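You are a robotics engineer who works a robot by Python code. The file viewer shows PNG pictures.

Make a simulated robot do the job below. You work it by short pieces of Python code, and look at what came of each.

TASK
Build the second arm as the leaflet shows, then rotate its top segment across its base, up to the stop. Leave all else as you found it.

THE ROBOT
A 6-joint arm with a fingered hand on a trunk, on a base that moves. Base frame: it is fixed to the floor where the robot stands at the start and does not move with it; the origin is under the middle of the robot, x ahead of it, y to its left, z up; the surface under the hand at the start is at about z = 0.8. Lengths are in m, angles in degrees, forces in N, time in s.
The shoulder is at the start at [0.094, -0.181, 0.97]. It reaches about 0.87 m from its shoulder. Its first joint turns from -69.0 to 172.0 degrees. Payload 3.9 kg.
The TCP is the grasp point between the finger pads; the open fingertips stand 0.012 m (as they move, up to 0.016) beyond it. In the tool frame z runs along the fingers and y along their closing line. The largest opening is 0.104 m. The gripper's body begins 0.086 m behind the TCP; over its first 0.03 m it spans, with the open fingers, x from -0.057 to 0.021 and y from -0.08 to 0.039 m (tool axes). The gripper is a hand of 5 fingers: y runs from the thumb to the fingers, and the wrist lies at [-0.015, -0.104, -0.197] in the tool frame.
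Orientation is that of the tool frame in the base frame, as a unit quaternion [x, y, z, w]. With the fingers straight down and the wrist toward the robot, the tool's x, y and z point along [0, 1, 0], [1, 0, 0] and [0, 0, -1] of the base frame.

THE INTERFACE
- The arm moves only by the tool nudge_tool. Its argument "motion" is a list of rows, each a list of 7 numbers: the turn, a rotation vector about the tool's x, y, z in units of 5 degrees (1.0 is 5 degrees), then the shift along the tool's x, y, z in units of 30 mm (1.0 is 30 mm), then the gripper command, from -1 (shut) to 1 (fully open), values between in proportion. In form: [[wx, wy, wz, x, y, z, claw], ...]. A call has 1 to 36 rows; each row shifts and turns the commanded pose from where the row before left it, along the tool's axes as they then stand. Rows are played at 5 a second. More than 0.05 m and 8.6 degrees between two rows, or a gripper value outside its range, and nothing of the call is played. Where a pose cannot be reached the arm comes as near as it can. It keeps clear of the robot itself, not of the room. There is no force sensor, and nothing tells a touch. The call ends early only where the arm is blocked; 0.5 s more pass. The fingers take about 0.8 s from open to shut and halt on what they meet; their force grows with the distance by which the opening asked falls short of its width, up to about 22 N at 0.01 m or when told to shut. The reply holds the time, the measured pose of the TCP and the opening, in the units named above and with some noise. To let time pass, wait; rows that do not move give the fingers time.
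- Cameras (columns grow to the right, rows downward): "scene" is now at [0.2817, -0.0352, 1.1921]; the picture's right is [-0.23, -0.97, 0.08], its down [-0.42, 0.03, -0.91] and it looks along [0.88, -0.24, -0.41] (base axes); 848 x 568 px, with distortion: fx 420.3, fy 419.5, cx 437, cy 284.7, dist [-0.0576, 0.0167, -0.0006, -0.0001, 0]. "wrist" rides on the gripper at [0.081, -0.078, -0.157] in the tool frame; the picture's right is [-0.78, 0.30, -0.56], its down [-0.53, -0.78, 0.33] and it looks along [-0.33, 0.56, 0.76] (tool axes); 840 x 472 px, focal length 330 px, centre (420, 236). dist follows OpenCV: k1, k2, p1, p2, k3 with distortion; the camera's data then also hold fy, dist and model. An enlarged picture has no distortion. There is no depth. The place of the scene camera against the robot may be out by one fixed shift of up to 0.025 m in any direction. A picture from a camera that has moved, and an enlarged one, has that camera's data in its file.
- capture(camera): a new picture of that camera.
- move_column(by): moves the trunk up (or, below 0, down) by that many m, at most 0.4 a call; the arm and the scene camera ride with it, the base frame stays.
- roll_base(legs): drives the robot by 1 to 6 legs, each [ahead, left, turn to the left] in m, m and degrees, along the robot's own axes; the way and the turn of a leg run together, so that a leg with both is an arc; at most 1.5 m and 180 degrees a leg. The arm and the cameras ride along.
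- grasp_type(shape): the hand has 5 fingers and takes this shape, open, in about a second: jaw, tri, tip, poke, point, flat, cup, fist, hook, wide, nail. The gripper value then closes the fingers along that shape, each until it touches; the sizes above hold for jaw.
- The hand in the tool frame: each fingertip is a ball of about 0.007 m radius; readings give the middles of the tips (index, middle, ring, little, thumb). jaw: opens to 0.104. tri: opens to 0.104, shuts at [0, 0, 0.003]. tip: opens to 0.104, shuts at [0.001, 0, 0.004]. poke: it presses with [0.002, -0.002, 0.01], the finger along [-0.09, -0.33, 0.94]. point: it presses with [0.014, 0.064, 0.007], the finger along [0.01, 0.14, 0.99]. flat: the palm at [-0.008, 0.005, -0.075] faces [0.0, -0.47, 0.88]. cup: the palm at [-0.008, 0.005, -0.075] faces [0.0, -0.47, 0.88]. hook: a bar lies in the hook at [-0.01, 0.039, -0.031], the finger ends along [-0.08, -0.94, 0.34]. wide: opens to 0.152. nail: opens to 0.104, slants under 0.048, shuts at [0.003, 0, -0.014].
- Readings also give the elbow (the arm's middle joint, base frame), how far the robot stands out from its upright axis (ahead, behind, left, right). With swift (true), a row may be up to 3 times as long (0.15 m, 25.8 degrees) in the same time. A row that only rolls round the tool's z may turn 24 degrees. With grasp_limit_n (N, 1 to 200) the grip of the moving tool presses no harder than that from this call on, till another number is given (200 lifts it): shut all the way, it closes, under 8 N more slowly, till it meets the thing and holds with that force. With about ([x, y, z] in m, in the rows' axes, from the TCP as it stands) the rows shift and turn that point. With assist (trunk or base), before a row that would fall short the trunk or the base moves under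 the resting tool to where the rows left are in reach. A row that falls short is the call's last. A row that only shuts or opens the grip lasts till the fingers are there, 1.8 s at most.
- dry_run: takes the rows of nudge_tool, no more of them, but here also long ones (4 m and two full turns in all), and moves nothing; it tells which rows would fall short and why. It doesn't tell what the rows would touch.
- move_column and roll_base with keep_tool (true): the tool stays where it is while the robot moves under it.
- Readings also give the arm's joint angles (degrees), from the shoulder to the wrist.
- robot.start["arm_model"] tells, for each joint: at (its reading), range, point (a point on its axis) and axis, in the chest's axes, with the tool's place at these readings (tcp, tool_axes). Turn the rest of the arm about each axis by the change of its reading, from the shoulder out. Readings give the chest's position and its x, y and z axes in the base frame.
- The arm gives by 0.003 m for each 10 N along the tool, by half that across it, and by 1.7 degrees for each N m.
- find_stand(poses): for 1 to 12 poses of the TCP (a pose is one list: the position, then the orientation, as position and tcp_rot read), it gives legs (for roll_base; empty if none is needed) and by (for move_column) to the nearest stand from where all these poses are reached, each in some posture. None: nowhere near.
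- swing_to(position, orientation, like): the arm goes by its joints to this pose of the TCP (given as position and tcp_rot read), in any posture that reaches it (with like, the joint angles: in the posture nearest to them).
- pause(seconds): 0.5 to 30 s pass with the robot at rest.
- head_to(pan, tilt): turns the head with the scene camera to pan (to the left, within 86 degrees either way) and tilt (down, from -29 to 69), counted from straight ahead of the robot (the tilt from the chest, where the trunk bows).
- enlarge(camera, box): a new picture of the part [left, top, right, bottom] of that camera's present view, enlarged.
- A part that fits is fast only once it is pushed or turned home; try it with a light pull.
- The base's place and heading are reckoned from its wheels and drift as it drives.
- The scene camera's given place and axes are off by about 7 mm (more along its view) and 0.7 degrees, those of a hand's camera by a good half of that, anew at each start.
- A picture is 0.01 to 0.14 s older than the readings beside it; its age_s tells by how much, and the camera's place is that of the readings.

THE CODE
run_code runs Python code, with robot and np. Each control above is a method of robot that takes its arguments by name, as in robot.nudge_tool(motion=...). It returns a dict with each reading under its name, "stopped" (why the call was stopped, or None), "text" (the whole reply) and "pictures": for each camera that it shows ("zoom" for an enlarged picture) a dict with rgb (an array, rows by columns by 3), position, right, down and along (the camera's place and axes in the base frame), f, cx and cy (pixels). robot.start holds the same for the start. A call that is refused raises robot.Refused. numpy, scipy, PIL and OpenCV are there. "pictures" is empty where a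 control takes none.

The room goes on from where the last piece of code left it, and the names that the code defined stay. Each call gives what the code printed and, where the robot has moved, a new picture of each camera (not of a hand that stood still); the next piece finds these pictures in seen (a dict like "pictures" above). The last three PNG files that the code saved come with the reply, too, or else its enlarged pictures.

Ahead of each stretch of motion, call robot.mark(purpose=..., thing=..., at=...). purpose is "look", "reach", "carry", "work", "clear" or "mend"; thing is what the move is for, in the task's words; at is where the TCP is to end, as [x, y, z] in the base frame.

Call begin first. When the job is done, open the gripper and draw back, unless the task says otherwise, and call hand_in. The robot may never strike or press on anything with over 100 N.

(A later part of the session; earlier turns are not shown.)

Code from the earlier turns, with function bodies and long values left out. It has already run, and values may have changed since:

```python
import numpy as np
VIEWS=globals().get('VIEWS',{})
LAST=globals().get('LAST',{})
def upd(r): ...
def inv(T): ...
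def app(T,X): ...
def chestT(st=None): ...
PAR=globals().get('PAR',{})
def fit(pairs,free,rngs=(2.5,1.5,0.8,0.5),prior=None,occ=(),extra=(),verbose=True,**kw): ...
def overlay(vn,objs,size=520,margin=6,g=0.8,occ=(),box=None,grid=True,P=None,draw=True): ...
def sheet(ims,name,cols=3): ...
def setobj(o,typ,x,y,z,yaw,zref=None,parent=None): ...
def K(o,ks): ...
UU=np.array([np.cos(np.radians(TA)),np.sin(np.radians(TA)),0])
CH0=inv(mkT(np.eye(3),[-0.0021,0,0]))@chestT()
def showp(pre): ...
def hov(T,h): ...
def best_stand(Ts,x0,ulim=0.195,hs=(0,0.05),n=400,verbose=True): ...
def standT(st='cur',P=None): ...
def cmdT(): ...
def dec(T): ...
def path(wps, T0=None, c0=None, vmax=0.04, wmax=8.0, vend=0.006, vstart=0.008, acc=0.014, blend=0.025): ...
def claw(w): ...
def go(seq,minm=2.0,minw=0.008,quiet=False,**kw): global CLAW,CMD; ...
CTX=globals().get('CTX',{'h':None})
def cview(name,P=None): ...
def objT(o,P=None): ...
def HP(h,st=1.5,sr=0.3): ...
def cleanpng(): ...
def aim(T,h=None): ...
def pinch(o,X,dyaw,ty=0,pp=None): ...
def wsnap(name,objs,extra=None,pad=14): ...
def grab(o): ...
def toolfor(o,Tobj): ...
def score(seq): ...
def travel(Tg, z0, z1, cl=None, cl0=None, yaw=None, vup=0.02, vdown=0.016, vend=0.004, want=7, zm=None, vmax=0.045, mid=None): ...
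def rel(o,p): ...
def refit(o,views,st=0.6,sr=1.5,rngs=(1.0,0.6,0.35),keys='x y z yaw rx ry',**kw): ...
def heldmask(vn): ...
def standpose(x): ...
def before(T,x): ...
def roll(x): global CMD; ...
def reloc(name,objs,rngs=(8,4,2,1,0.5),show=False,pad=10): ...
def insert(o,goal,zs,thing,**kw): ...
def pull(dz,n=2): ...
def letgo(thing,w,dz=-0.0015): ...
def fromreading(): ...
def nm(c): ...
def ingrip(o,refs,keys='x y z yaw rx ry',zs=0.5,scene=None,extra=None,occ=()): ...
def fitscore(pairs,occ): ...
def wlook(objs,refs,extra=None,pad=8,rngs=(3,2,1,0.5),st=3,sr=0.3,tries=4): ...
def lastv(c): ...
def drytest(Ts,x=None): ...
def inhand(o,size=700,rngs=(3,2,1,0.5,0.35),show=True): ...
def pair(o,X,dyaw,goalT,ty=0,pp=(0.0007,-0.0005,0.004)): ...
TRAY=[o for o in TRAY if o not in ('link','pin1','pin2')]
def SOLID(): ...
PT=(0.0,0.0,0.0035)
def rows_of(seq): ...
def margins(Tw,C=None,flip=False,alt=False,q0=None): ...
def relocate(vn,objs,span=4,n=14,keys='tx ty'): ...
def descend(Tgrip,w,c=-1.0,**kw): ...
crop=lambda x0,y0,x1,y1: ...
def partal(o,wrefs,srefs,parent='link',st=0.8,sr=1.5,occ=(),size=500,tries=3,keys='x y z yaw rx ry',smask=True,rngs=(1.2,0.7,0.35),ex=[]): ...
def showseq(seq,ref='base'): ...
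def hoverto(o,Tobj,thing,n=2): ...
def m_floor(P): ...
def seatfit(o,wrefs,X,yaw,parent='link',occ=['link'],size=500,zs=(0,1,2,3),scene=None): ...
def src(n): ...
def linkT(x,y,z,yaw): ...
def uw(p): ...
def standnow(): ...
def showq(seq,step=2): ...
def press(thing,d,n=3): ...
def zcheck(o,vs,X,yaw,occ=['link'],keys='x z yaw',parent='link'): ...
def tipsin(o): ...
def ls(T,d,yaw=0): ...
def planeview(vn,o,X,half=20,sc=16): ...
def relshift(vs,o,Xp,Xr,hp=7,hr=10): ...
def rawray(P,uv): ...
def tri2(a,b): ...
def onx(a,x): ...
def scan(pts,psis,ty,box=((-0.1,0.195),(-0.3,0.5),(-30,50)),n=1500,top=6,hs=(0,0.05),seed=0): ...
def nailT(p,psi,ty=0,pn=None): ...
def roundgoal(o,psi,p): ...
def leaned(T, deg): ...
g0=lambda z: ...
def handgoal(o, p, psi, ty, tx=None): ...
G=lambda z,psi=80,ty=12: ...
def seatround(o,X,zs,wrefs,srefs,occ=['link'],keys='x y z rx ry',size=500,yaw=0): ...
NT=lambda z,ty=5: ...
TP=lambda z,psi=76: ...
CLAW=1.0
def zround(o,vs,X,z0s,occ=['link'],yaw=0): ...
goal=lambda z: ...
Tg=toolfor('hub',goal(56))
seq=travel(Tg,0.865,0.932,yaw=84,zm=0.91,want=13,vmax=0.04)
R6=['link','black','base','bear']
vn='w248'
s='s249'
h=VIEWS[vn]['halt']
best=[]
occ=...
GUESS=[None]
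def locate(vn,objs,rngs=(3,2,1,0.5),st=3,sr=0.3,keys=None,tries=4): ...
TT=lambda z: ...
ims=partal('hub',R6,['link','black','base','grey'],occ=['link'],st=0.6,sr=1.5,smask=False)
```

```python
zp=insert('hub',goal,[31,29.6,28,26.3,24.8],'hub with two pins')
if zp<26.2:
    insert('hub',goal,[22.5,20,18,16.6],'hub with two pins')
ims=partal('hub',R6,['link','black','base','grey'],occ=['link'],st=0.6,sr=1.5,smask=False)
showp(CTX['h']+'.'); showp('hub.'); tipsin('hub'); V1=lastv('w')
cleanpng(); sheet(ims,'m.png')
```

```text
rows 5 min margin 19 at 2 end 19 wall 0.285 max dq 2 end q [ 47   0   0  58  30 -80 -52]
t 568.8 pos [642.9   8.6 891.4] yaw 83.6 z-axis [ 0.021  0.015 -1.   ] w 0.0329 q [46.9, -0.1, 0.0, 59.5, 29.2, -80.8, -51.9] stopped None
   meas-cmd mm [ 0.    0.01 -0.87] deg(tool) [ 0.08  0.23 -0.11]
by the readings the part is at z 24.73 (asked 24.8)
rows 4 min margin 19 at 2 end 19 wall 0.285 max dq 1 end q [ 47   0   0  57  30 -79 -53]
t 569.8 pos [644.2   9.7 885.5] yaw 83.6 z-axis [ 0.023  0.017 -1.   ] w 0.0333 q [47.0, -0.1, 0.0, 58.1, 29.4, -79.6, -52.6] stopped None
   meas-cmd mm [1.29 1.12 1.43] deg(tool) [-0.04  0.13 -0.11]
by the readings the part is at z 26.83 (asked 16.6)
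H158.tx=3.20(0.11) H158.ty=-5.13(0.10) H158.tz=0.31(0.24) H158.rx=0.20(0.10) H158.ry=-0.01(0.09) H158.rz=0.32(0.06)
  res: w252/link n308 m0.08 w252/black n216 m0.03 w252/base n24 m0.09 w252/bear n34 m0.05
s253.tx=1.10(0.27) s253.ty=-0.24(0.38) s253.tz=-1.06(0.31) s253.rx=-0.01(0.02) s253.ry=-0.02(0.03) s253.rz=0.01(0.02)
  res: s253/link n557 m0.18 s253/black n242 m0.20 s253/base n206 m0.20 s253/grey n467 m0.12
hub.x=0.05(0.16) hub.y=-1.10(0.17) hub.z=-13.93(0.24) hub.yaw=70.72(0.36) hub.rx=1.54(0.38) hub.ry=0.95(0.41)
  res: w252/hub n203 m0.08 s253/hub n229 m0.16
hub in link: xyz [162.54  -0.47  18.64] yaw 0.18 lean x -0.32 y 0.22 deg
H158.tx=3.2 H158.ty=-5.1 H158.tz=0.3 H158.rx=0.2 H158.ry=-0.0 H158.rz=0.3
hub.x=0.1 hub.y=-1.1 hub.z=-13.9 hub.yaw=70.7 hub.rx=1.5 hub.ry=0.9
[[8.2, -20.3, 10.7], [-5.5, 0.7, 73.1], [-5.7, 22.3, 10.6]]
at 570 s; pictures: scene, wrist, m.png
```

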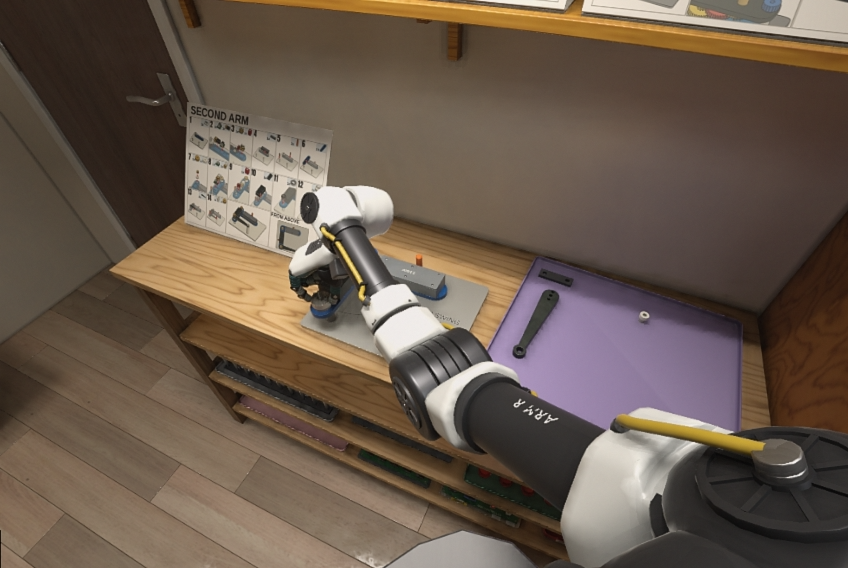

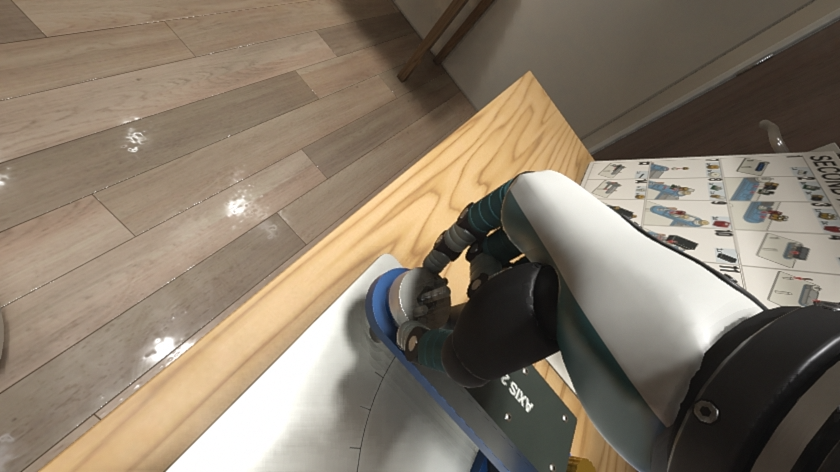

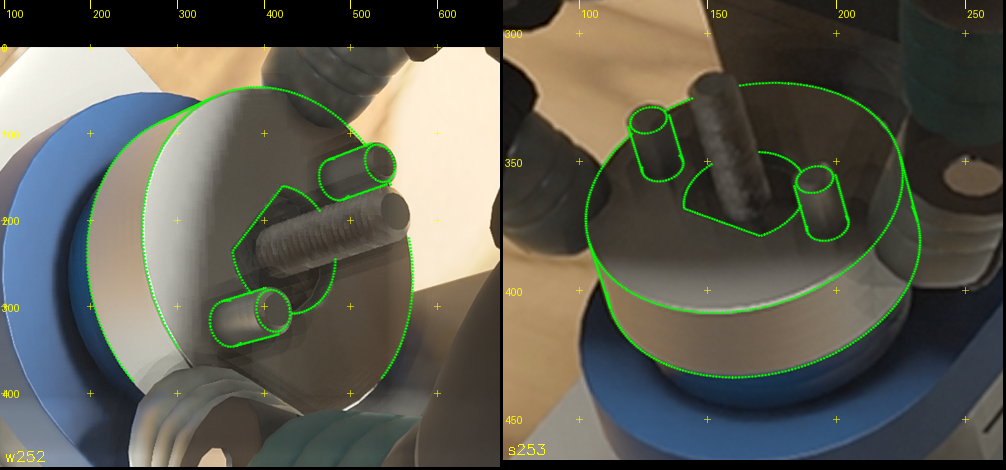

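```python
T0=cmdT(); robot.mark(purpose='work',thing='hub with two pins',at=[float(x) for x in hov(T0,-0.0068)[:3,3]])
go([(ls(T0,(0,0.3,-z)),CLAW) for z in (1,3,5,6.8,6.8)],grasp_limit_n=18)
print(LAST['width'],np.round(np.array(LAST['fingertips'])*1e3,1).tolist())
ims=partal('hub',R6,['link','black','base','grey'],occ=['link'],st=1,sr=2,smask=False,rngs=(2,1.2,0.7,0.35))
showp(CTX['h']+'.'); showp('hub.'); tipsin('hub'); V2=lastv('w')
cleanpng(); sheet(ims,'m.png')
```

```text
rows 5 min margin 19 at 1 end 19 wall 0.285 max dq 1 end q [ 47   0   0  56  30 -78 -54]
t 570.8 pos [643.1   9.1 884. ] yaw 83.9 z-axis [ 0.025  0.019 -1.   ] w 0.0329 q [47.3, -0.1, 0.0, 57.0, 29.4, -78.8, -53.1] stopped None
   meas-cmd mm [0.33 0.78 6.73] deg(tool) [-0.17  0.02 -0.33]
0.0329 [[-0.8, 23.2, 2.7], [-8.0, -1.2, -59.0], [-24.3, -5.5, -66.1], [-36.8, -4.1, -70.3], [-0.6, -23.9, 2.7]]
H159.tx=3.00(0.12) H159.ty=-4.56(0.10) H159.tz=4.98(0.24) H159.rx=0.33(0.10) H159.ry=-0.21(0.09) H159.rz=0.42(0.06)
  res: w254/link n387 m0.11 w254/black n214 m0.04 w254/base n26 m0.12 w254/bear n38 m0.10
s255.tx=1.15(0.27) s255.ty=-0.33(0.38) s255.tz=-1.24(0.31) s255.rx=-0.00(0.02) s255.ry=-0.01(0.03) s255.rz=-0.02(0.02)
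  res: s255/link n551 m0.17 s255/black n214 m0.21 s255/base n178 m0.15 s255/grey n473 m0.13
hub.x=-0.24(0.18) hub.y=-1.34(0.20) hub.z=-12.83(0.28) hub.yaw=70.43(0.36) hub.rx=1.81(0.42) hub.ry=0.70(0.44)
  res: w254/hub n198 m0.10 s255/hub n228 m0.17
hub in link: xyz [162.63  -0.42  17.61] yaw -0.00 lean x -0.54 y 0.57 deg
H159.tx=3.0 H159.ty=-4.6 H159.tz=5.0 H159.rx=0.3 H159.ry=-0.2 H159.rz=0.4
hub.x=-0.2 hub.y=-1.3 hub.z=-12.8 hub.yaw=70.4 hub.rx=1.8 hub.ry=0.7
[[8.6, -21.7, 10.4], [-4.8, 0.3, 72.0], [-7.0, 22.8, 9.8]]
at 571 s; pictures: scene, wrist, m.png
```

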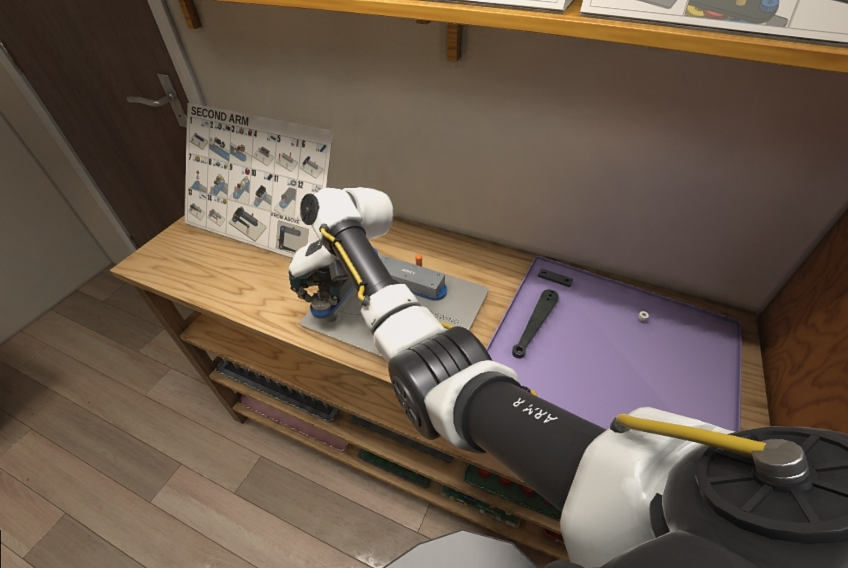

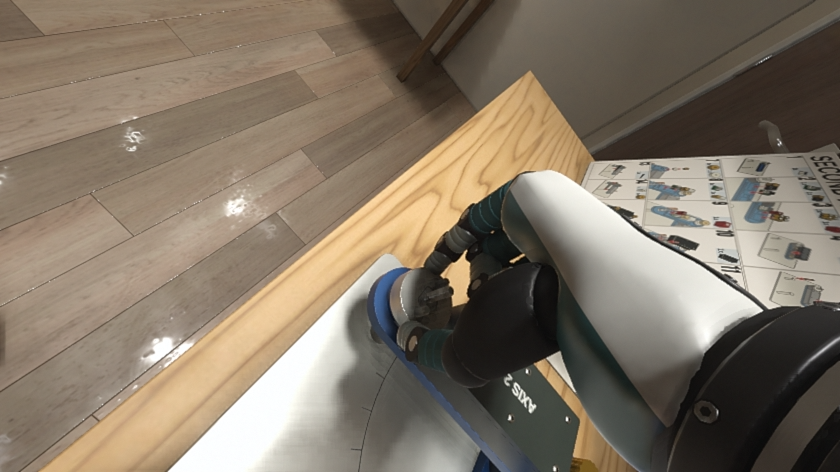

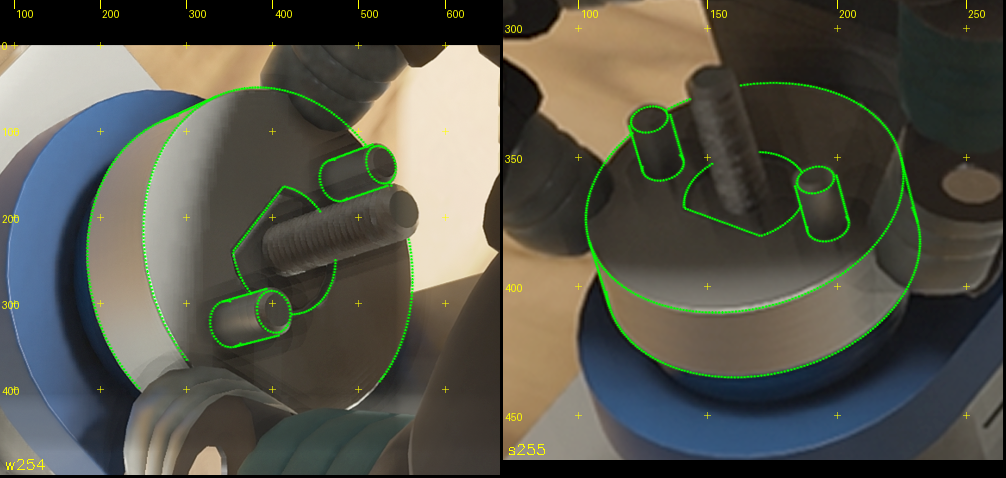

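```python
press('hub with two pins',1.6,1)
GUESS[0][2]+=1.5
vn=wlook(['hub'],R6,pad=8,tries=2); heldmask(vn); V2b=vn; dz=PAR[CTX['h']+'.tz']+1.4
robot.mark(purpose='work',thing='hub with two pins',at=[float(x) for x in hov(cmdT(),0.01)[:3,3]])
pull(dz+2.2,3); GUESS[0][2]=-3.4
vn=wlook(['hub'],R6,pad=8,tries=2); heldmask(vn); V3=vn
zcheck('hub',[V1,V2,V2b,V3],(162.6,-0.4,17.6),0,keys='z yaw')
zcheck('hub',[V1,V2,V2b,V3],(162.6,-0.4,17.6),0,keys='x y z yaw')
cleanpng(); sheet([overlay(V3,['chk'],size=600,occ=['link'],margin=10)],'m.png'); cview(V3)
```

```text
rows 2 min margin 19 at 0 end 19 wall 0.285 max dq 3 end q [ 48   0   0  54  30 -77 -54]
t 571.3 pos [643.8  10.5 883.8] yaw 83.9 z-axis [ 0.027  0.019 -0.999] w 0.033 q [47.4, -0.1, 0.0, 56.7, 29.5, -78.5, -53.3] stopped None
   meas-cmd mm [1.01 2.19 8.13] deg(tool) [-0.17 -0.09 -0.34]
H160.tx=3.16(0.12) H160.ty=-4.30(0.10) H160.tz=5.99(0.23) H160.rx=0.36(0.10) H160.ry=-0.26(0.09) H160.rz=0.42(0.06)
  res: w256/link n372 m0.10 w256/black n212 m0.04 w256/base n26 m0.13 w256/bear n37 m0.14
rows 4 min margin 19 at 2 end 19 wall 0.285 max dq 2 end q [ 48   0   0  56  30 -78 -53]
pull 9.6 mm: hand moved [0.2 0.  1.1] w 0.0317
H161.tx=3.16(0.11) H161.ty=-3.97(0.10) H161.tz=-2.24(0.23) H161.rx=0.12(0.10) H161.ry=0.04(0.09) H161.rz=0.45(0.06)
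  res: w257/link n316 m0.08 w257/black n214 m0.03 w257/base n26 m0.09 w257/bear n38 m0.08
w252 z=18.66 yaw=-0.34
w254 z=17.38 yaw=0.10
w256 z=17.40 yaw=0.33
w257 z=17.40 yaw=0.01
w252 x=162.55 y=-0.17 z=18.86 yaw=0.10
w254 x=162.80 y=0.36 z=18.43 yaw=-0.25
w256 x=162.83 y=0.43 z=18.58 yaw=-0.28
w257 x=162.80 y=0.31 z=18.40 yaw=-0.16
at 572 s; pictures: scene, wrist, m.png
```

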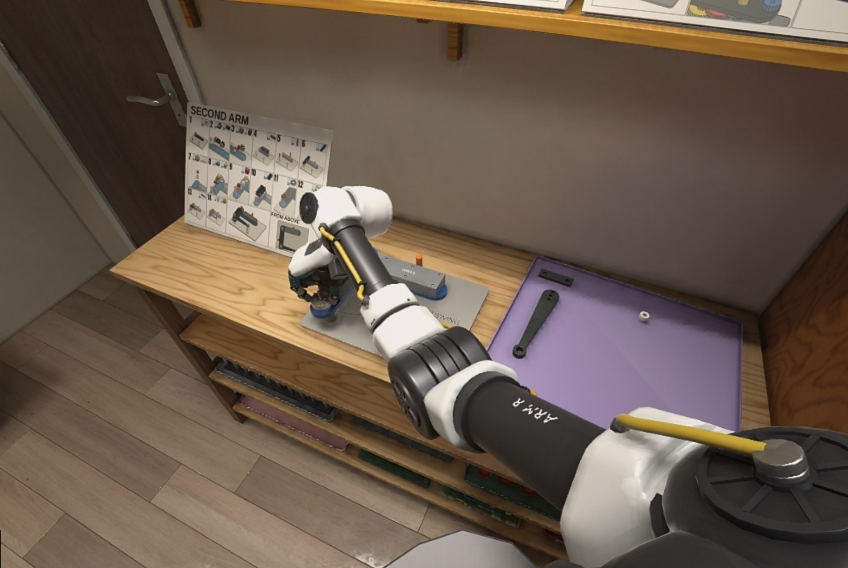

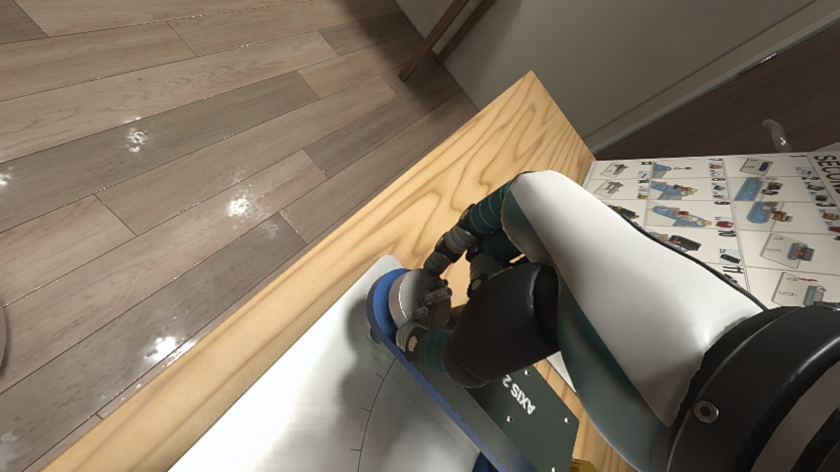

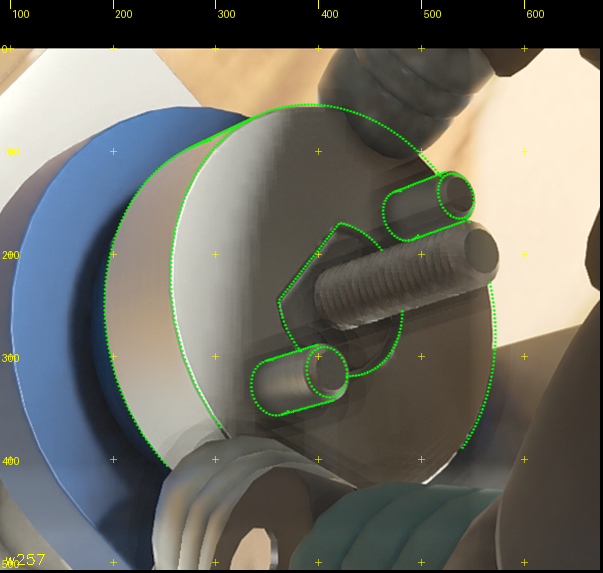

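```python
letgo('hub with two pins',0.046,dz=-0.001)
setobj('hub','hub',162.57,0,17.5,0,parent='link')
Ga=linkT(162.57,0,29.2,90)
Pa=pair('arm',(50,0,9),90,Ga,pp=PT)
xs=best_stand(Pa,(0.096,0.23,11.8),hs=(0,0.04),n=300)
Th=hov(Pa[0],0.05); Tb=before(Th,xs); print(dec(Th).round(3),dec(Tb).round(3),uw(Tb[:3,3]),margins(np.array([Tb]),standT()@chestT())[1:3])
x0=standnow(); print(x0)
for t in np.linspace(0,1,5):
    x=x0+(xs-x0)*t; T=standpose(x)@inv(standpose(xs))@Th; print(uw(T[:3,3]),(inv(objT('base'))@T)[:3,3].round(3),margins(np.array([T]),standpose(x)@CH0)[1:3])
```

```text
rows 1 min margin 19 at 0 end 19 wall 0.285 max dq 1 end q [ 47   0   0  57  30 -79 -53]
[ 0.095  0.227 11.962] [19. 17.]
[   0.658   -0.427    0.867 -123.018    0.       0.   ] [   0.661   -0.606    0.867 -104.68     0.       0.   ] [ 0.855 -0.268  0.867] (array([18.7433]), array([0.0219]))
[ 0.1029 -0.1651 30.301 ]
[ 0.855 -0.268  0.867] [0.543 0.111 0.057] (array([16.8339]), array([0.0219]))
[ 0.843 -0.23   0.867] [0.505 0.098 0.057] (array([16.8339]), array([0.0274]))
[ 0.825 -0.191  0.867] [0.466 0.081 0.057] (array([16.8339]), array([0.0382]))
[ 0.803 -0.15   0.867] [0.425 0.058 0.057] (array([16.8339]), array([0.0541]))
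[ 0.777 -0.108  0.867] [0.383 0.032 0.057] (array([16.8339]), array([0.075]))
at 573 s; pictures: scene, wrist
```

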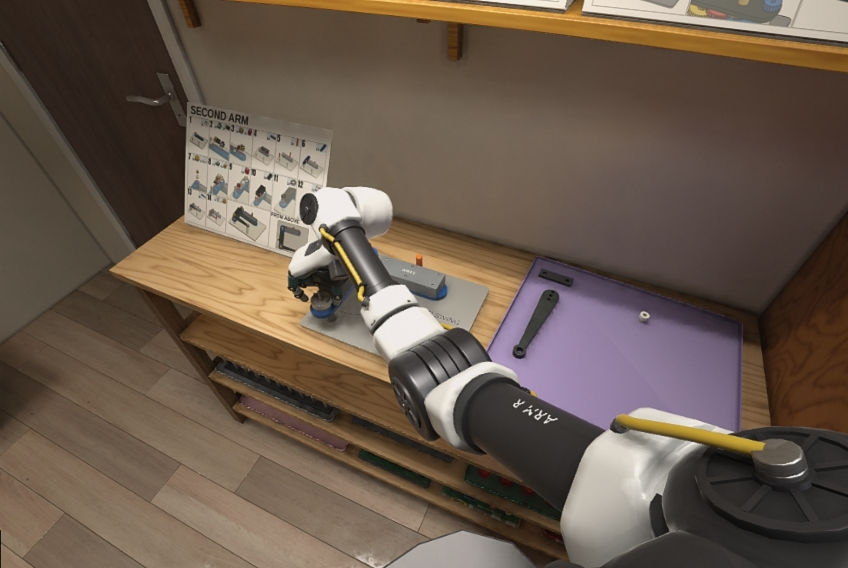

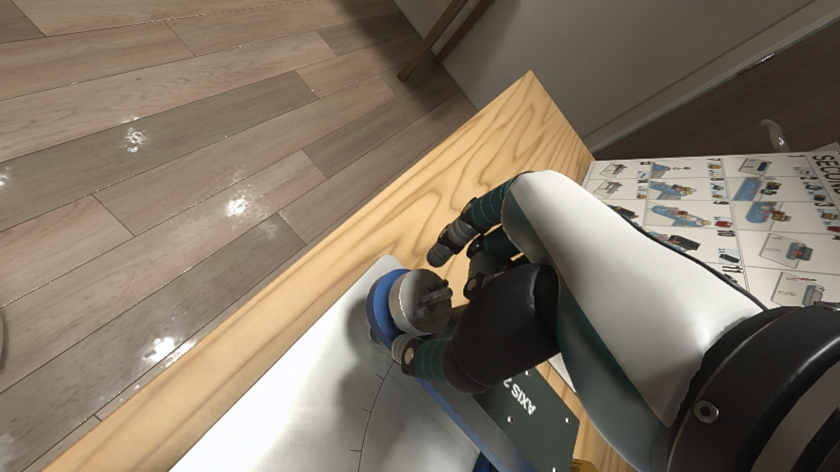

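```python
Th=hov(Pa[0],0.05); Th[:3,3]-=0.02*UU; Tb=before(Th,xs)
seq=travel(Tb,0.93,0.875,cl=1.0,yaw=-105,want=13,zm=0.915)
showseq(seq); sc=score(seq); print(sc); assert sc[0]>9 and sc[1]>0.025
robot.mark(purpose='reach',thing='black arm',at=[float(x) for x in Pa[0][:3,3]])
go(seq)
upd(robot.grasp_type(shape='tri')); CLAW=1.0
roll(xs)
s=nm('s'); reloc(s,['base','low','grey','pin2'])
fit([(s,'link'),(s,'black')],['link.yaw'],rngs=(2,1,0.5),occ=SOLID()+['black','hub'])
zround('hub',[s],(162.57,0),(17.3,18.6))
GUESS[0]=[1,-1.5,-0.5]
vn=wlook(['arm'],['arm'],st=4)
cleanpng(); sheet([overlay(s,['link','black','base','hub'],size=900,occ=SOLID()+['black','hub'])],'reloc.png'); sheet([overlay(vn,['arm'],size=800)],'m.png')
```

```text
bend [ 0.093 -0.174  0.    -7.558]
[-4, -169, 89]84 [-2, -168, 108]83 [12, -157, 119]80 [36, -140, 119]73 [67, -117, 117]65 [97, -95, 116]58 [128, -73, 115]50 [158, -50, 114]42 [188, -28, 113]34 [219, -6, 112]26 [249, 17, 111]18 [280, 39, 109]10 [310, 61, 108]3 [341, 84, 107]-5 [371, 106, 106]-13 [395, 118, 104]-21 [410, 117, 100]-29 [425, 114, 97]-37 [439, 112, 93]-45 [454, 109, 89]-53 [468, 106, 86]-60 [483, 104, 82]-68 [497, 101, 78]-76 [511, 99, 75]-84 [525, 97, 71]-91 [535, 95, 69]-97 [543, 93, 67]-101 [548, 92, 63]-104 [549, 92, 57]-105
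(np.float64(12.714839367610702), np.float64(0.04065547411871152), np.float64(7.761107166823479))
rows 29 min margin 13 at 27 end 14 wall 0.041 max dq 8 end q [  24   43    0   56    4 -101  110]
t 579.2 pos [ 641.7 -603.   866.2] yaw -104.8 z-axis [-0.002  0.    -1.   ] w 0.098 q [22.7, 43.5, 0.0, 59.1, 5.4, -103.0, 111.2] stopped None
   meas-cmd mm [ 0.38  0.19 -0.31] deg(tool) [-0.02 -0.11  0.11]
leg [  0.279   0.278 -18.339] asked [0.187 0.16 ] 11.5 got [0.1847, 0.1567, 10.3] None
getcmd n 60 rms 0.37 vs tracked mm [ 0.46  0.8  -0.26] deg [0.14 0.1  0.02] reading-cmd [-0.46 -0.8   0.26]
t 583.6 pos [ 631.4 -429.   866. ] yaw -124.0 z-axis [-0.001 -0.002 -1.   ] w 0.0969 q [22.8, 43.4, 0.0, 58.8, 5.3, -102.7, 111.0] stopped None
S12.tx=3.32(0.06) S12.ty=12.99(0.05) S12.rz=0.49(0.02)
  res: s258/base n442 m0.14 s258/low n172 m0.11 s258/grey n489 m0.21 s258/pin2 n149 m0.15
link.yaw=-90.50(0.01)
  res: s258/link n409 m0.09 s258/black n514 m0.20
s258 ['17.94(195)', '17.95(196)']
H162.tx=-0.09(0.18) H162.ty=-1.87(0.23) H162.tz=-0.57(0.32) H162.rx=0.07(0.22) H162.ry=-0.05(0.21) H162.rz=0.07(0.07)
  res: w259/arm n301 m0.05
at 597 s; pictures: scene, wrist, reloc.png, m.png
```

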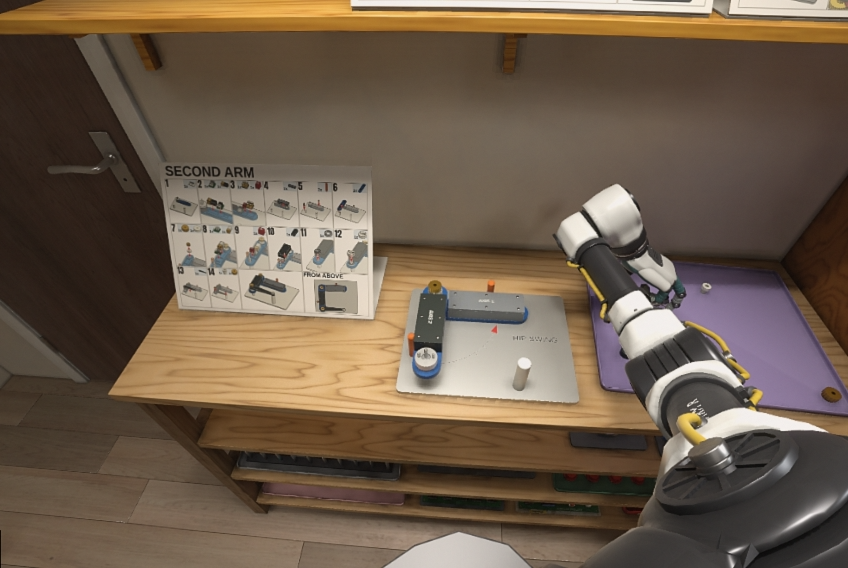

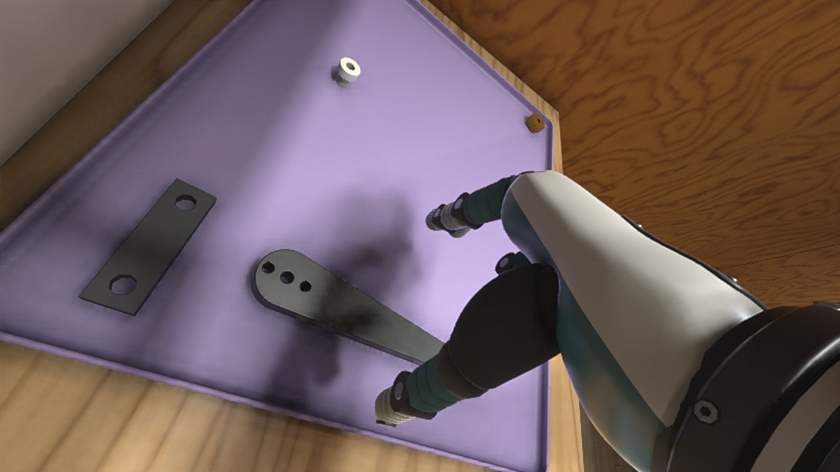

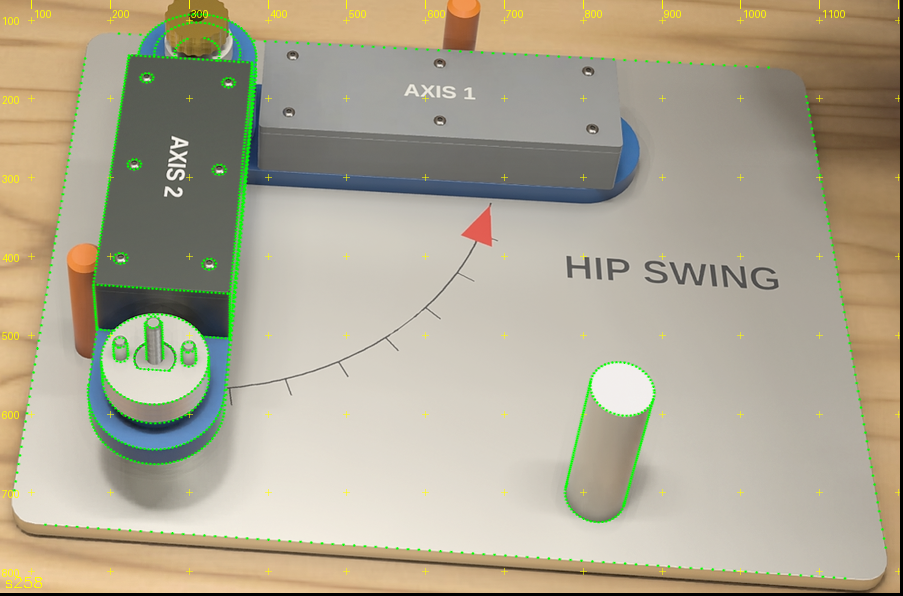

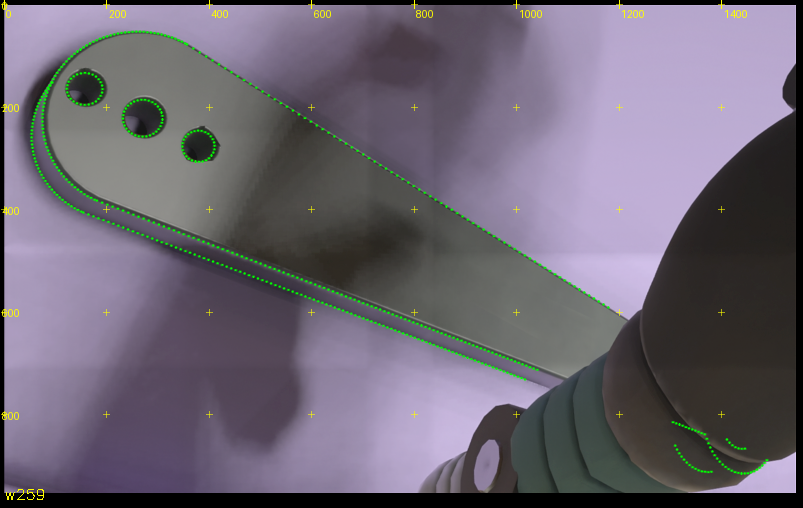

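```python
cview(vn)
Tgp=pinch('arm',(50,0,9.3),90,0,PT); Tg=aim(Tgp)
robot.mark(purpose='reach',thing='black arm',at=[float(x) for x in Tg[:3,3]])
w=0.042
seq=path([(hov(Tg,0.028),claw(w),0.012),(Tg,claw(w),0.009)],vmax=0.012,vend=0.003,blend=0.008)+[(Tg,-1.0)]
showseq(seq); 
go(seq,grasp_limit_n=18)
print(LAST['width'],np.round(np.array(LAST['fingertips'])*1e3,1).tolist())
ims=ingrip('arm',['bush'],keys='x y z yaw rx ry') if False else None
hprev=CTX['h']; fromreading(); vn=wsnap(nm('w'),['arm']); heldmask(vn); h=VIEWS[vn]['halt']
for k in ('tx','ty','tz','rx','ry','rz'): PAR[h+'.'+k]=PAR[hprev+'.'+k]
cview(vn); refit('arm',[vn],st=2,sr=2,rngs=(3,2,1,0.5,0.35)); cview(vn); tipsin('arm')
im=overlay(vn,['arm'],size=800,margin=15); cview(vn); grab('arm'); TRAY.remove('arm')
cleanpng(); sheet([im],'m.png')
```

```text
[387, 18, 48]-124 [383, 26, 40]-123 [382, 31, 32]-123 [381, 31, 23]-123 [381, 31, 14]-123 [381, 31, 8]-123 [381, 31, 8]-123
rows 7 min margin 16 at 0 end 19 wall 0.076 max dq 7 end q [ 37  37   0  32  -6 -87 109]
t 601.0 pos [ 657.4 -425.4  816.9] yaw -123.1 z-axis [-0.005 -0.003 -1.   ] w 0.0218 q [34.5, 37.0, 0.0, 36.1, -5.2, -88.7, 108.9] stopped None
   meas-cmd mm [-0.68 -0.32 -0.47] deg(tool) [-0.2  -0.15  0.02]
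0.0218 [[8.3, 18.9, 5.0], [-8.7, 18.3, 3.5], [-24.6, -6.7, -63.4], [-36.0, -6.5, -68.8], [-0.1, -20.1, 3.1]]
arm.x=699.62(0.26) arm.y=-452.75(0.20) arm.z=-0.05(0.56) arm.yaw=147.26(0.10) arm.rx=2.19(0.37) arm.ry=-1.06(0.31)
  res: w260/arm n344 m0.09
[[40.8, 19.4, 8.5], [57.8, 18.7, 9.8], [49.0, -19.6, 8.7]]
arm.x=-1.1 arm.y=48.9 arm.z=-12.8 arm.yaw=-89.7 arm.rx=-0.3 arm.ry=2.4
at 601 s; pictures: scene, wrist, m.png
```

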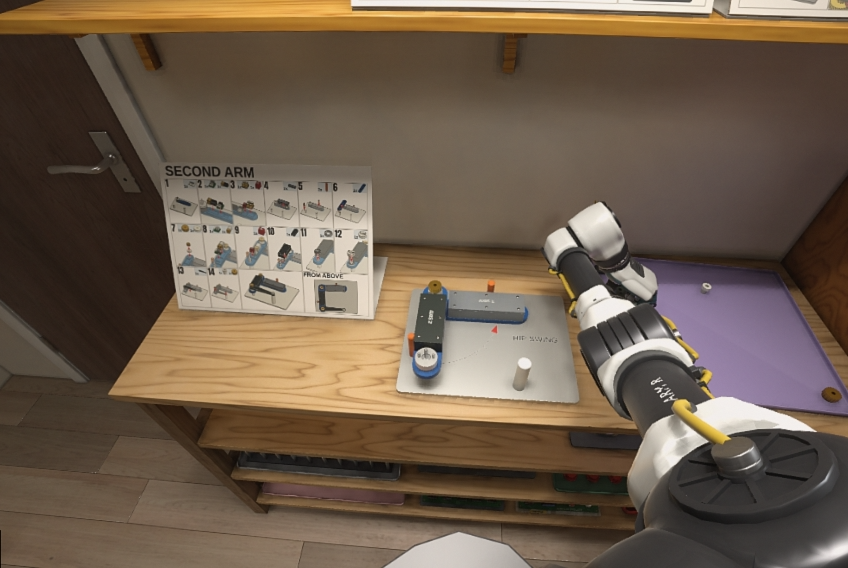

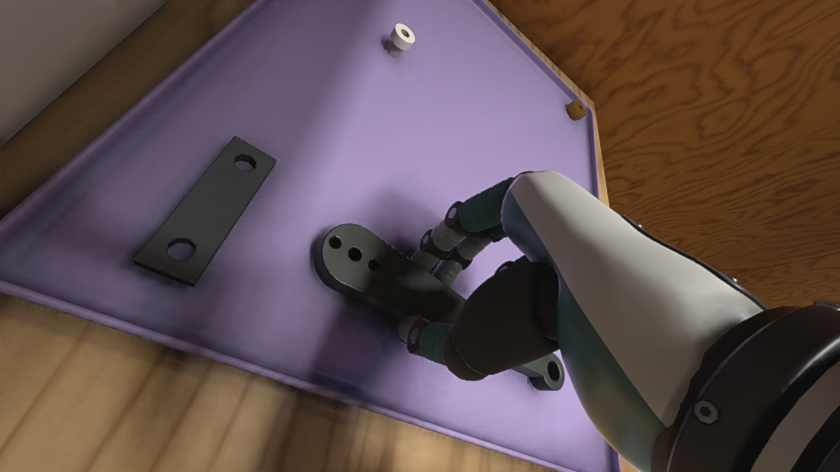

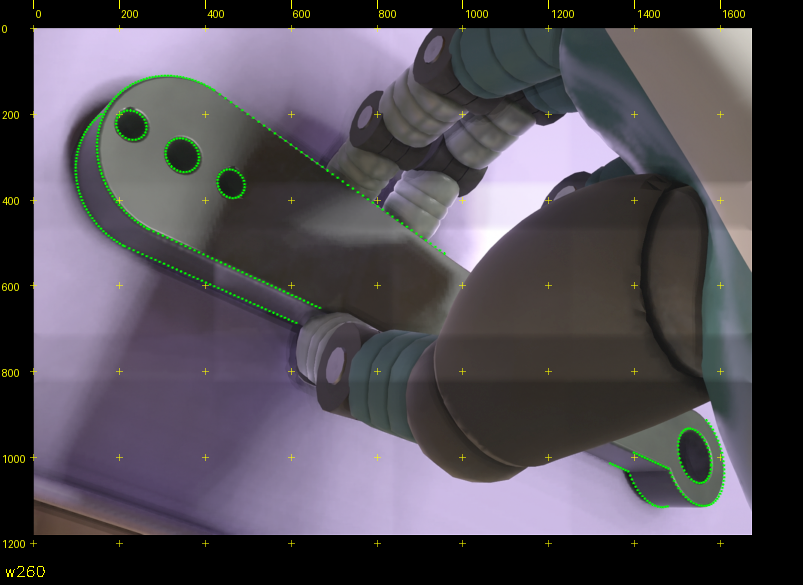

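```python
T0=cmdT(); robot.mark(purpose='carry',thing='black arm',at=[float(x) for x in Pa[1][:3,3]])
go([(hov(T0,z),CLAW) for z in (0.004,0.014,0.028,0.04)])
print(LAST['width'],np.round(np.array(LAST['fingertips'])*1e3,1).tolist())
inhand('arm',size=700); showp('arm.')
goal=lambda z:linkT(162.57,0,z,90)
Tg=toolfor('arm',goal(57)); print(dec(Tg).round(3))
seq=travel(Tg,0.885,0.932,yaw=-26,zm=0.925,want=13,vmax=0.04)
showseq(seq); print(score(seq)); print(len(seq),robot.dry_run(motion=rows_of(seq[:36]))['text'][:150])
X=inv(cmdT())@objT('arm')
print('ring',[ (app(inv(objT('base'))@T@X,np.array([0.16,0,0]))*1e3).round().astype(int).tolist() for T,c in seq])
print('big',[ (app(inv(objT('base'))@T@X,np.array([0,0,0]))*1e3).round().astype(int).tolist() for T,c in seq])
```

```text
rows 4 min margin 19 at 3 end 19 wall 0.076 max dq 4 end q [ 33  39   0  45  -3 -96 107]
t 602.8 pos [ 657.3 -427.   857.6] yaw -123.1 z-axis [-0.005 -0.003 -1.   ] w 0.0217 q [31.2, 39.9, 0.0, 47.1, -1.8, -97.1, 107.5] stopped None
   meas-cmd mm [-0.77 -1.92  0.23] deg(tool) [-0.2  -0.15  0.02]
0.0217 [[8.3, 18.9, 5.0], [-8.7, 18.3, 3.5], [-24.6, -3.1, -66.2], [-37.5, -4.9, -71.4], [-1.3, -20.2, 3.5]]
arm.x=-1.78(0.28) arm.y=48.43(0.12) arm.z=-13.80(0.53) arm.yaw=-88.79(0.09) arm.rx=-1.26(0.17) arm.ry=3.01(0.44)
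  res: w261/arm n324 m0.09
[[40.7, 19.4, 9.0], [57.8, 18.3, 10.1], [49.5, -20.0, 8.2]]
arm.x=-1.8 arm.y=48.4 arm.z=-13.8 arm.yaw=-88.8 arm.rx=-1.3 arm.ry=3.0
[  0.626  -0.04    0.922 -27.154  -3.009   1.266]
bend [ 0.07  -0.041  0.    32.165]
[381, 31, 62]-123 [375, 30, 76]-120 [361, 29, 80]-113 [346, 27, 84]-105 [330, 26, 88]-97 [314, 24, 92]-89 [298, 23, 96]-81 [282, 21, 100]-73 [266, 20, 104]-66 [250, 18, 108]-58 [235, 17, 112]-50 [210, 3, 115]-42 [182, -24, 117]-39 [155, -53, 118]-37 [127, -81, 119]-34 [100, -109, 120]-32 [77, -133, 121]-30 [59, -150, 121]-28 [48, -162, 119]-27 [47, -163, 112]-27
(np.float64(13.573453705829674), np.float64(0.07565196360303464), np.float64(9.507760258949816))
20 would fall short: row 20 (row 20: the arm would meet the robot's body; short by 0.007 m and 0.0 degrees; the last pose is in reach with the trunk move
ring [[370, -80, 52], [370, -81, 66], [370, -82, 70], [369, -81, 74], [368, -78, 77], [366, -74, 81], [363, -67, 85], [359, -59, 89], [354, -49, 93], [346, -38, 97], [337, -25, 101], [318, -25, 104], [291, -47, 105], [264, -71, 106], [237, -94, 107], [210, -117, 108], [187, -137, 109], [170, -151, 109], [159, -161, 107], [158, -162, 99]]
big [[388, 79, 49], [378, 79, 62], [360, 78, 67], [337, 76, 71], [315, 72, 75], [293, 68, 79], [271, 64, 83], [250, 58, 87], [229, 52, 91], [209, 45, 95], [190, 37, 99], [164, 18, 102], [135, -12, 104], [107, -42, 105], [79, -73, 106], [51, -103, 107], [28, -128, 108], [10, -147, 109], [-1, -159, 107], [-2, -161, 99]]
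at 603 s; pictures: scene, wrist, m.png
```

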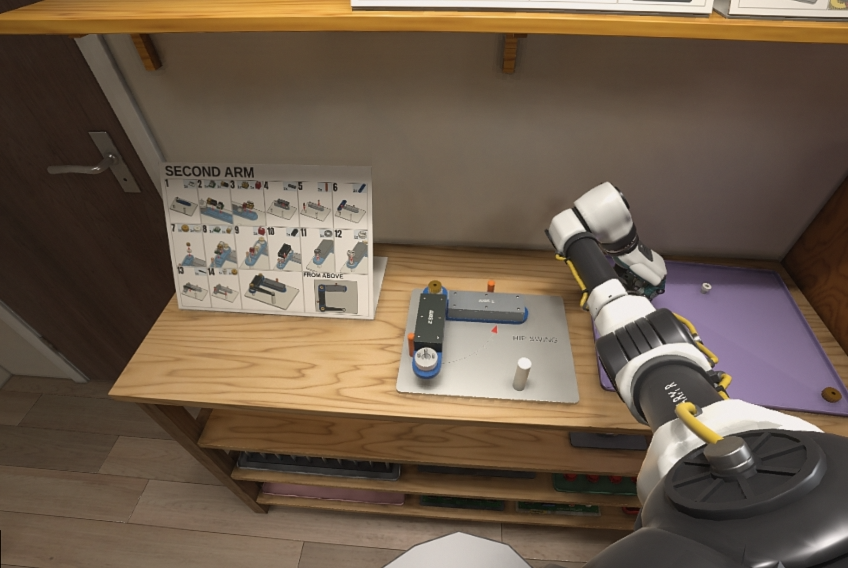

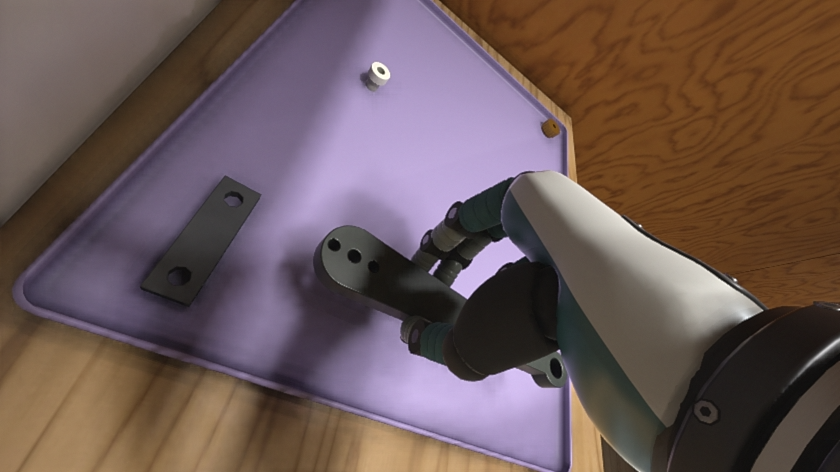

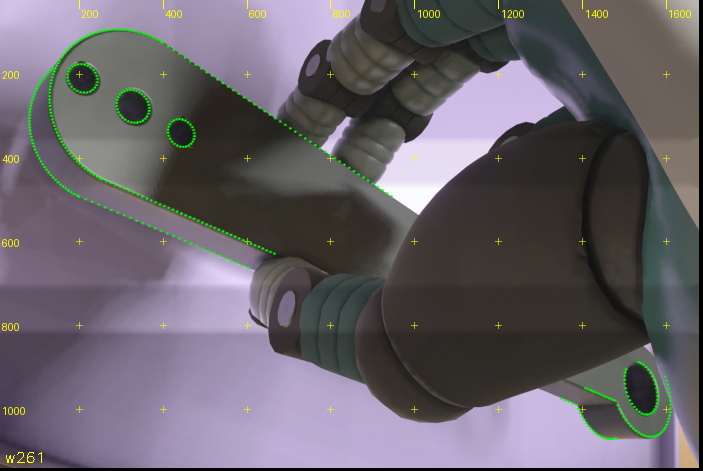

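```python
showq(seq,4)
x0=standnow(); print(x0)
Ts=[seq[i][0] for i in (5,10,13,16)]+[toolfor('arm',goal(z)) for z in (57,40,29,15)]
for d in [(0,0,0),(-0.03,0,0),(-0.06,0,0),(-0.09,0,0),(-0.05,0.03,0),(-0.05,0,-5),(-0.05,-0.03,0),(-0.08,0.02,-4)]:
    x=x0+d; q,m,wall,E,W=margins(np.array(Ts),standpose(x)@CH0)
    print(d,m.round().tolist(),q[-2].round().tolist(),drytest(Ts,x)[:110])
```

```text
0 [32, 40, 0, 48, -2, -99, 107] m 16 wall 0.076
4 [17, 42, 0, 76, 3, -100, 93] m 15 wall 0.119
8 [7, 45, 0, 94, 8, -90, 76] m 25 wall 0.142
12 [0, 43, 0, 110, 10, -85, 62] m 30 wall 0.180
16 [2, 10, 0, 125, -15, -95, 39] m 19 wall 0.289
19 [0, -2, 0, 126, -24, -91, 30] m 17 wall 0.319
[ 0.0965  0.2284 10.7933]
(0, 0, 0) [17.0, 31.0, 25.0, 19.0, 15.0, 16.0, 16.0, 16.0] [-2.0, -3.0, 0.0, 122.0, -25.0, -85.0, 32.0] would fall short: row 5, 6, 7, 8 (row 5: the arm would meet the robot's body; short by 0.007 m and 0.0 degrees
(-0.03, 0, 0) [21.0, 33.0, 28.0, 22.0, 21.0, 21.0, 21.0, 21.0] [1.0, 2.0, 0.0, 118.0, -21.0, -85.0, 34.0] every row is in reach
(-0.06, 0, 0) [27.0, 36.0, 30.0, 23.0, 25.0, 25.0, 25.0, 24.0] [5.0, 6.0, 0.0, 113.0, -17.0, -85.0, 36.0] every row is in reach
(-0.09, 0, 0) [35.0, 39.0, 33.0, 26.0, 26.0, 28.0, 28.0, 28.0] [9.0, 9.0, 0.0, 108.0, -14.0, -84.0, 37.0] every row is in reach
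(-0.05, 0.03, 0) [27.0, 37.0, 32.0, 24.0, 23.0, 25.0, 26.0, 28.0] [-0.0, 12.0, 0.0, 118.0, -12.0, -85.0, 39.0] every row is in reach
(-0.05, 0, -5) [28.0, 35.0, 29.0, 24.0, 16.0, 16.0, 16.0, 16.0] [8.0, -3.0, 0.0, 111.0, -22.0, -83.0, 29.0] every row is in reach
(-0.05, -0.03, 0) [23.0, 33.0, 27.0, 23.0, 17.0, 17.0, 17.0, 17.0] [7.0, -1.0, 0.0, 111.0, -23.0, -84.0, 33.0] every row is in reach
(-0.08, 0.02, -4) [36.0, 40.0, 33.0, 26.0, 25.0, 25.0, 25.0, 24.0] [9.0, 6.0, 0.0, 109.0, -15.0, -83.0, 33.0] every row is in reach
at 603 s; pictures: scene, wrist
```

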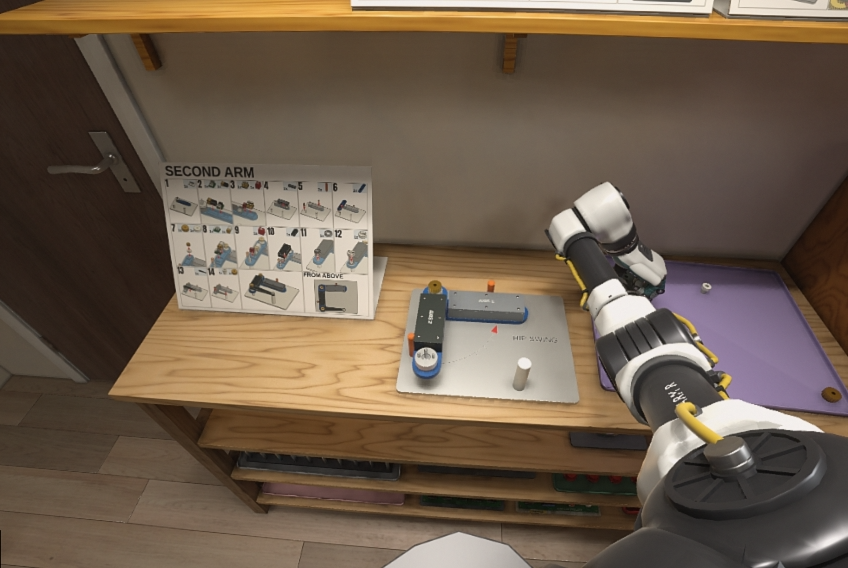

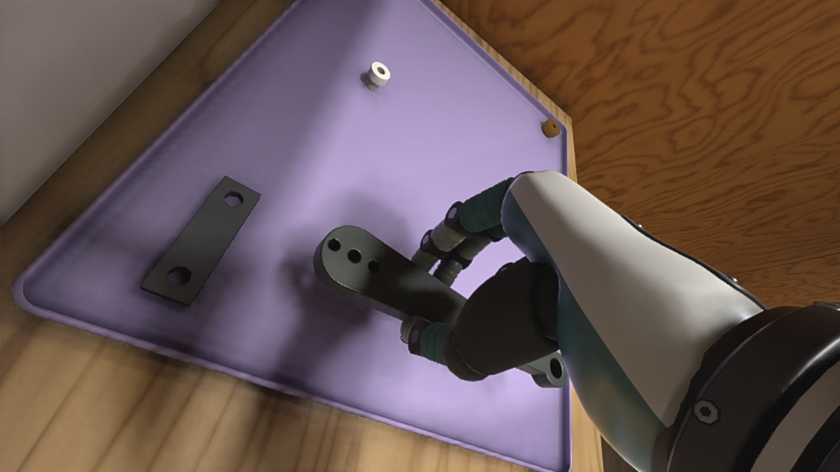

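```python
xs=x0+[-0.065,0.02,0]
robot.mark(purpose='carry',thing='black arm',at=[float(x) for x in Pa[1][:3,3]])
roll(xs)
s=nm('s'); reloc(s,['base','low','grey','pin2','link','black'])
Tg=toolfor('arm',goal(58)); Tg[:3,3]-=np.array([1.5,-2.5,-0.5])*1e-3
seq=travel(Tg,0.885,0.934,yaw=-26,zm=0.925,want=13,vmax=0.04)
showseq(seq); print(score(seq)); print(len(seq),robot.dry_run(motion=rows_of(seq[:36]))['text'][:150])
X=inv(cmdT())@objT('arm')
print('ring',[ (app(inv(objT('base'))@T@X,np.array([0.16,0,0]))*1e3).round().astype(int).tolist() for T,c in seq])
print('big',[ (app(inv(objT('base'))@T@X,np.array([0,0,0]))*1e3).round().astype(int).tolist() for T,c in seq])
```

```text
leg [-0.041  0.054  0.   ] asked [0.135 0.203] 10.3 got [0.1365, 0.203, 10.7] None
getcmd n 60 rms 0.45 vs tracked mm [ 0.61  0.54 -0.8 ] deg [-0.04  0.02  0.  ] reading-cmd [-0.61 -0.54  0.8 ]
t 604.5 pos [ 607.9 -382.2  857.4] yaw -123.1 z-axis [-0.001 -0.002 -1.   ] w 0.0221 q [31.3, 39.9, 0.0, 46.8, -1.7, -96.7, 107.6] stopped None
S13.tx=2.48(0.05) S13.ty=13.54(0.03) S13.rz=0.48(0.01)
  res: s262/base n424 m0.14 s262/low n169 m0.19 s262/grey n548 m0.13 s262/pin2 n147 m0.19 s262/link n513 m0.16 s262/black n540 m0.18
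bend [ 0.053 -0.045  0.    18.77 ]
[363, -33, 61]-123 [357, -33, 76]-120 [343, -33, 81]-114 [327, -33, 85]-106 [310, -33, 90]-98 [294, -33, 95]-90 [277, -33, 99]-83 [261, -33, 104]-75 [244, -33, 109]-67 [227, -34, 113]-59 [196, -52, 116]-52 [165, -75, 118]-47 [134, -99, 120]-42 [103, -122, 121]-37 [78, -141, 122]-33 [59, -155, 123]-29 [46, -165, 121]-27 [45, -165, 113]-27
(np.float64(14.46177856897506), np.float64(0.1400484577343917), np.float64(6.9053268511788986))
18 every row is in reach
fingertips at the last pose, as now bent (base frame): [[0.645, -0.053, 0.921], [0.636, -0.068, 0.921], [0.605, -0.071, 0.989], 
ring [[352, -144, 51], [351, -144, 66], [350, -144, 70], [349, -142, 75], [347, -138, 79], [344, -132, 84], [341, -124, 88], [336, -114, 93], [330, -103, 98], [321, -92, 102], [297, -98, 105], [270, -112, 106], [242, -126, 108], [213, -139, 109], [189, -150, 110], [170, -159, 111], [157, -164, 108], [156, -164, 101]]
big [[370, 15, 48], [361, 15, 62], [342, 16, 67], [319, 15, 72], [296, 14, 77], [274, 12, 82], [251, 9, 86], [229, 5, 91], [208, 0, 96], [186, -6, 100], [153, -29, 104], [120, -56, 105], [87, -84, 107], [55, -111, 109], [29, -134, 110], [10, -151, 111], [-3, -162, 108], [-4, -163, 101]]
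at 604 s; pictures: scene, wrist, 3742_zoom.png, 3743_zoom.png, 3744_zoom.png
```

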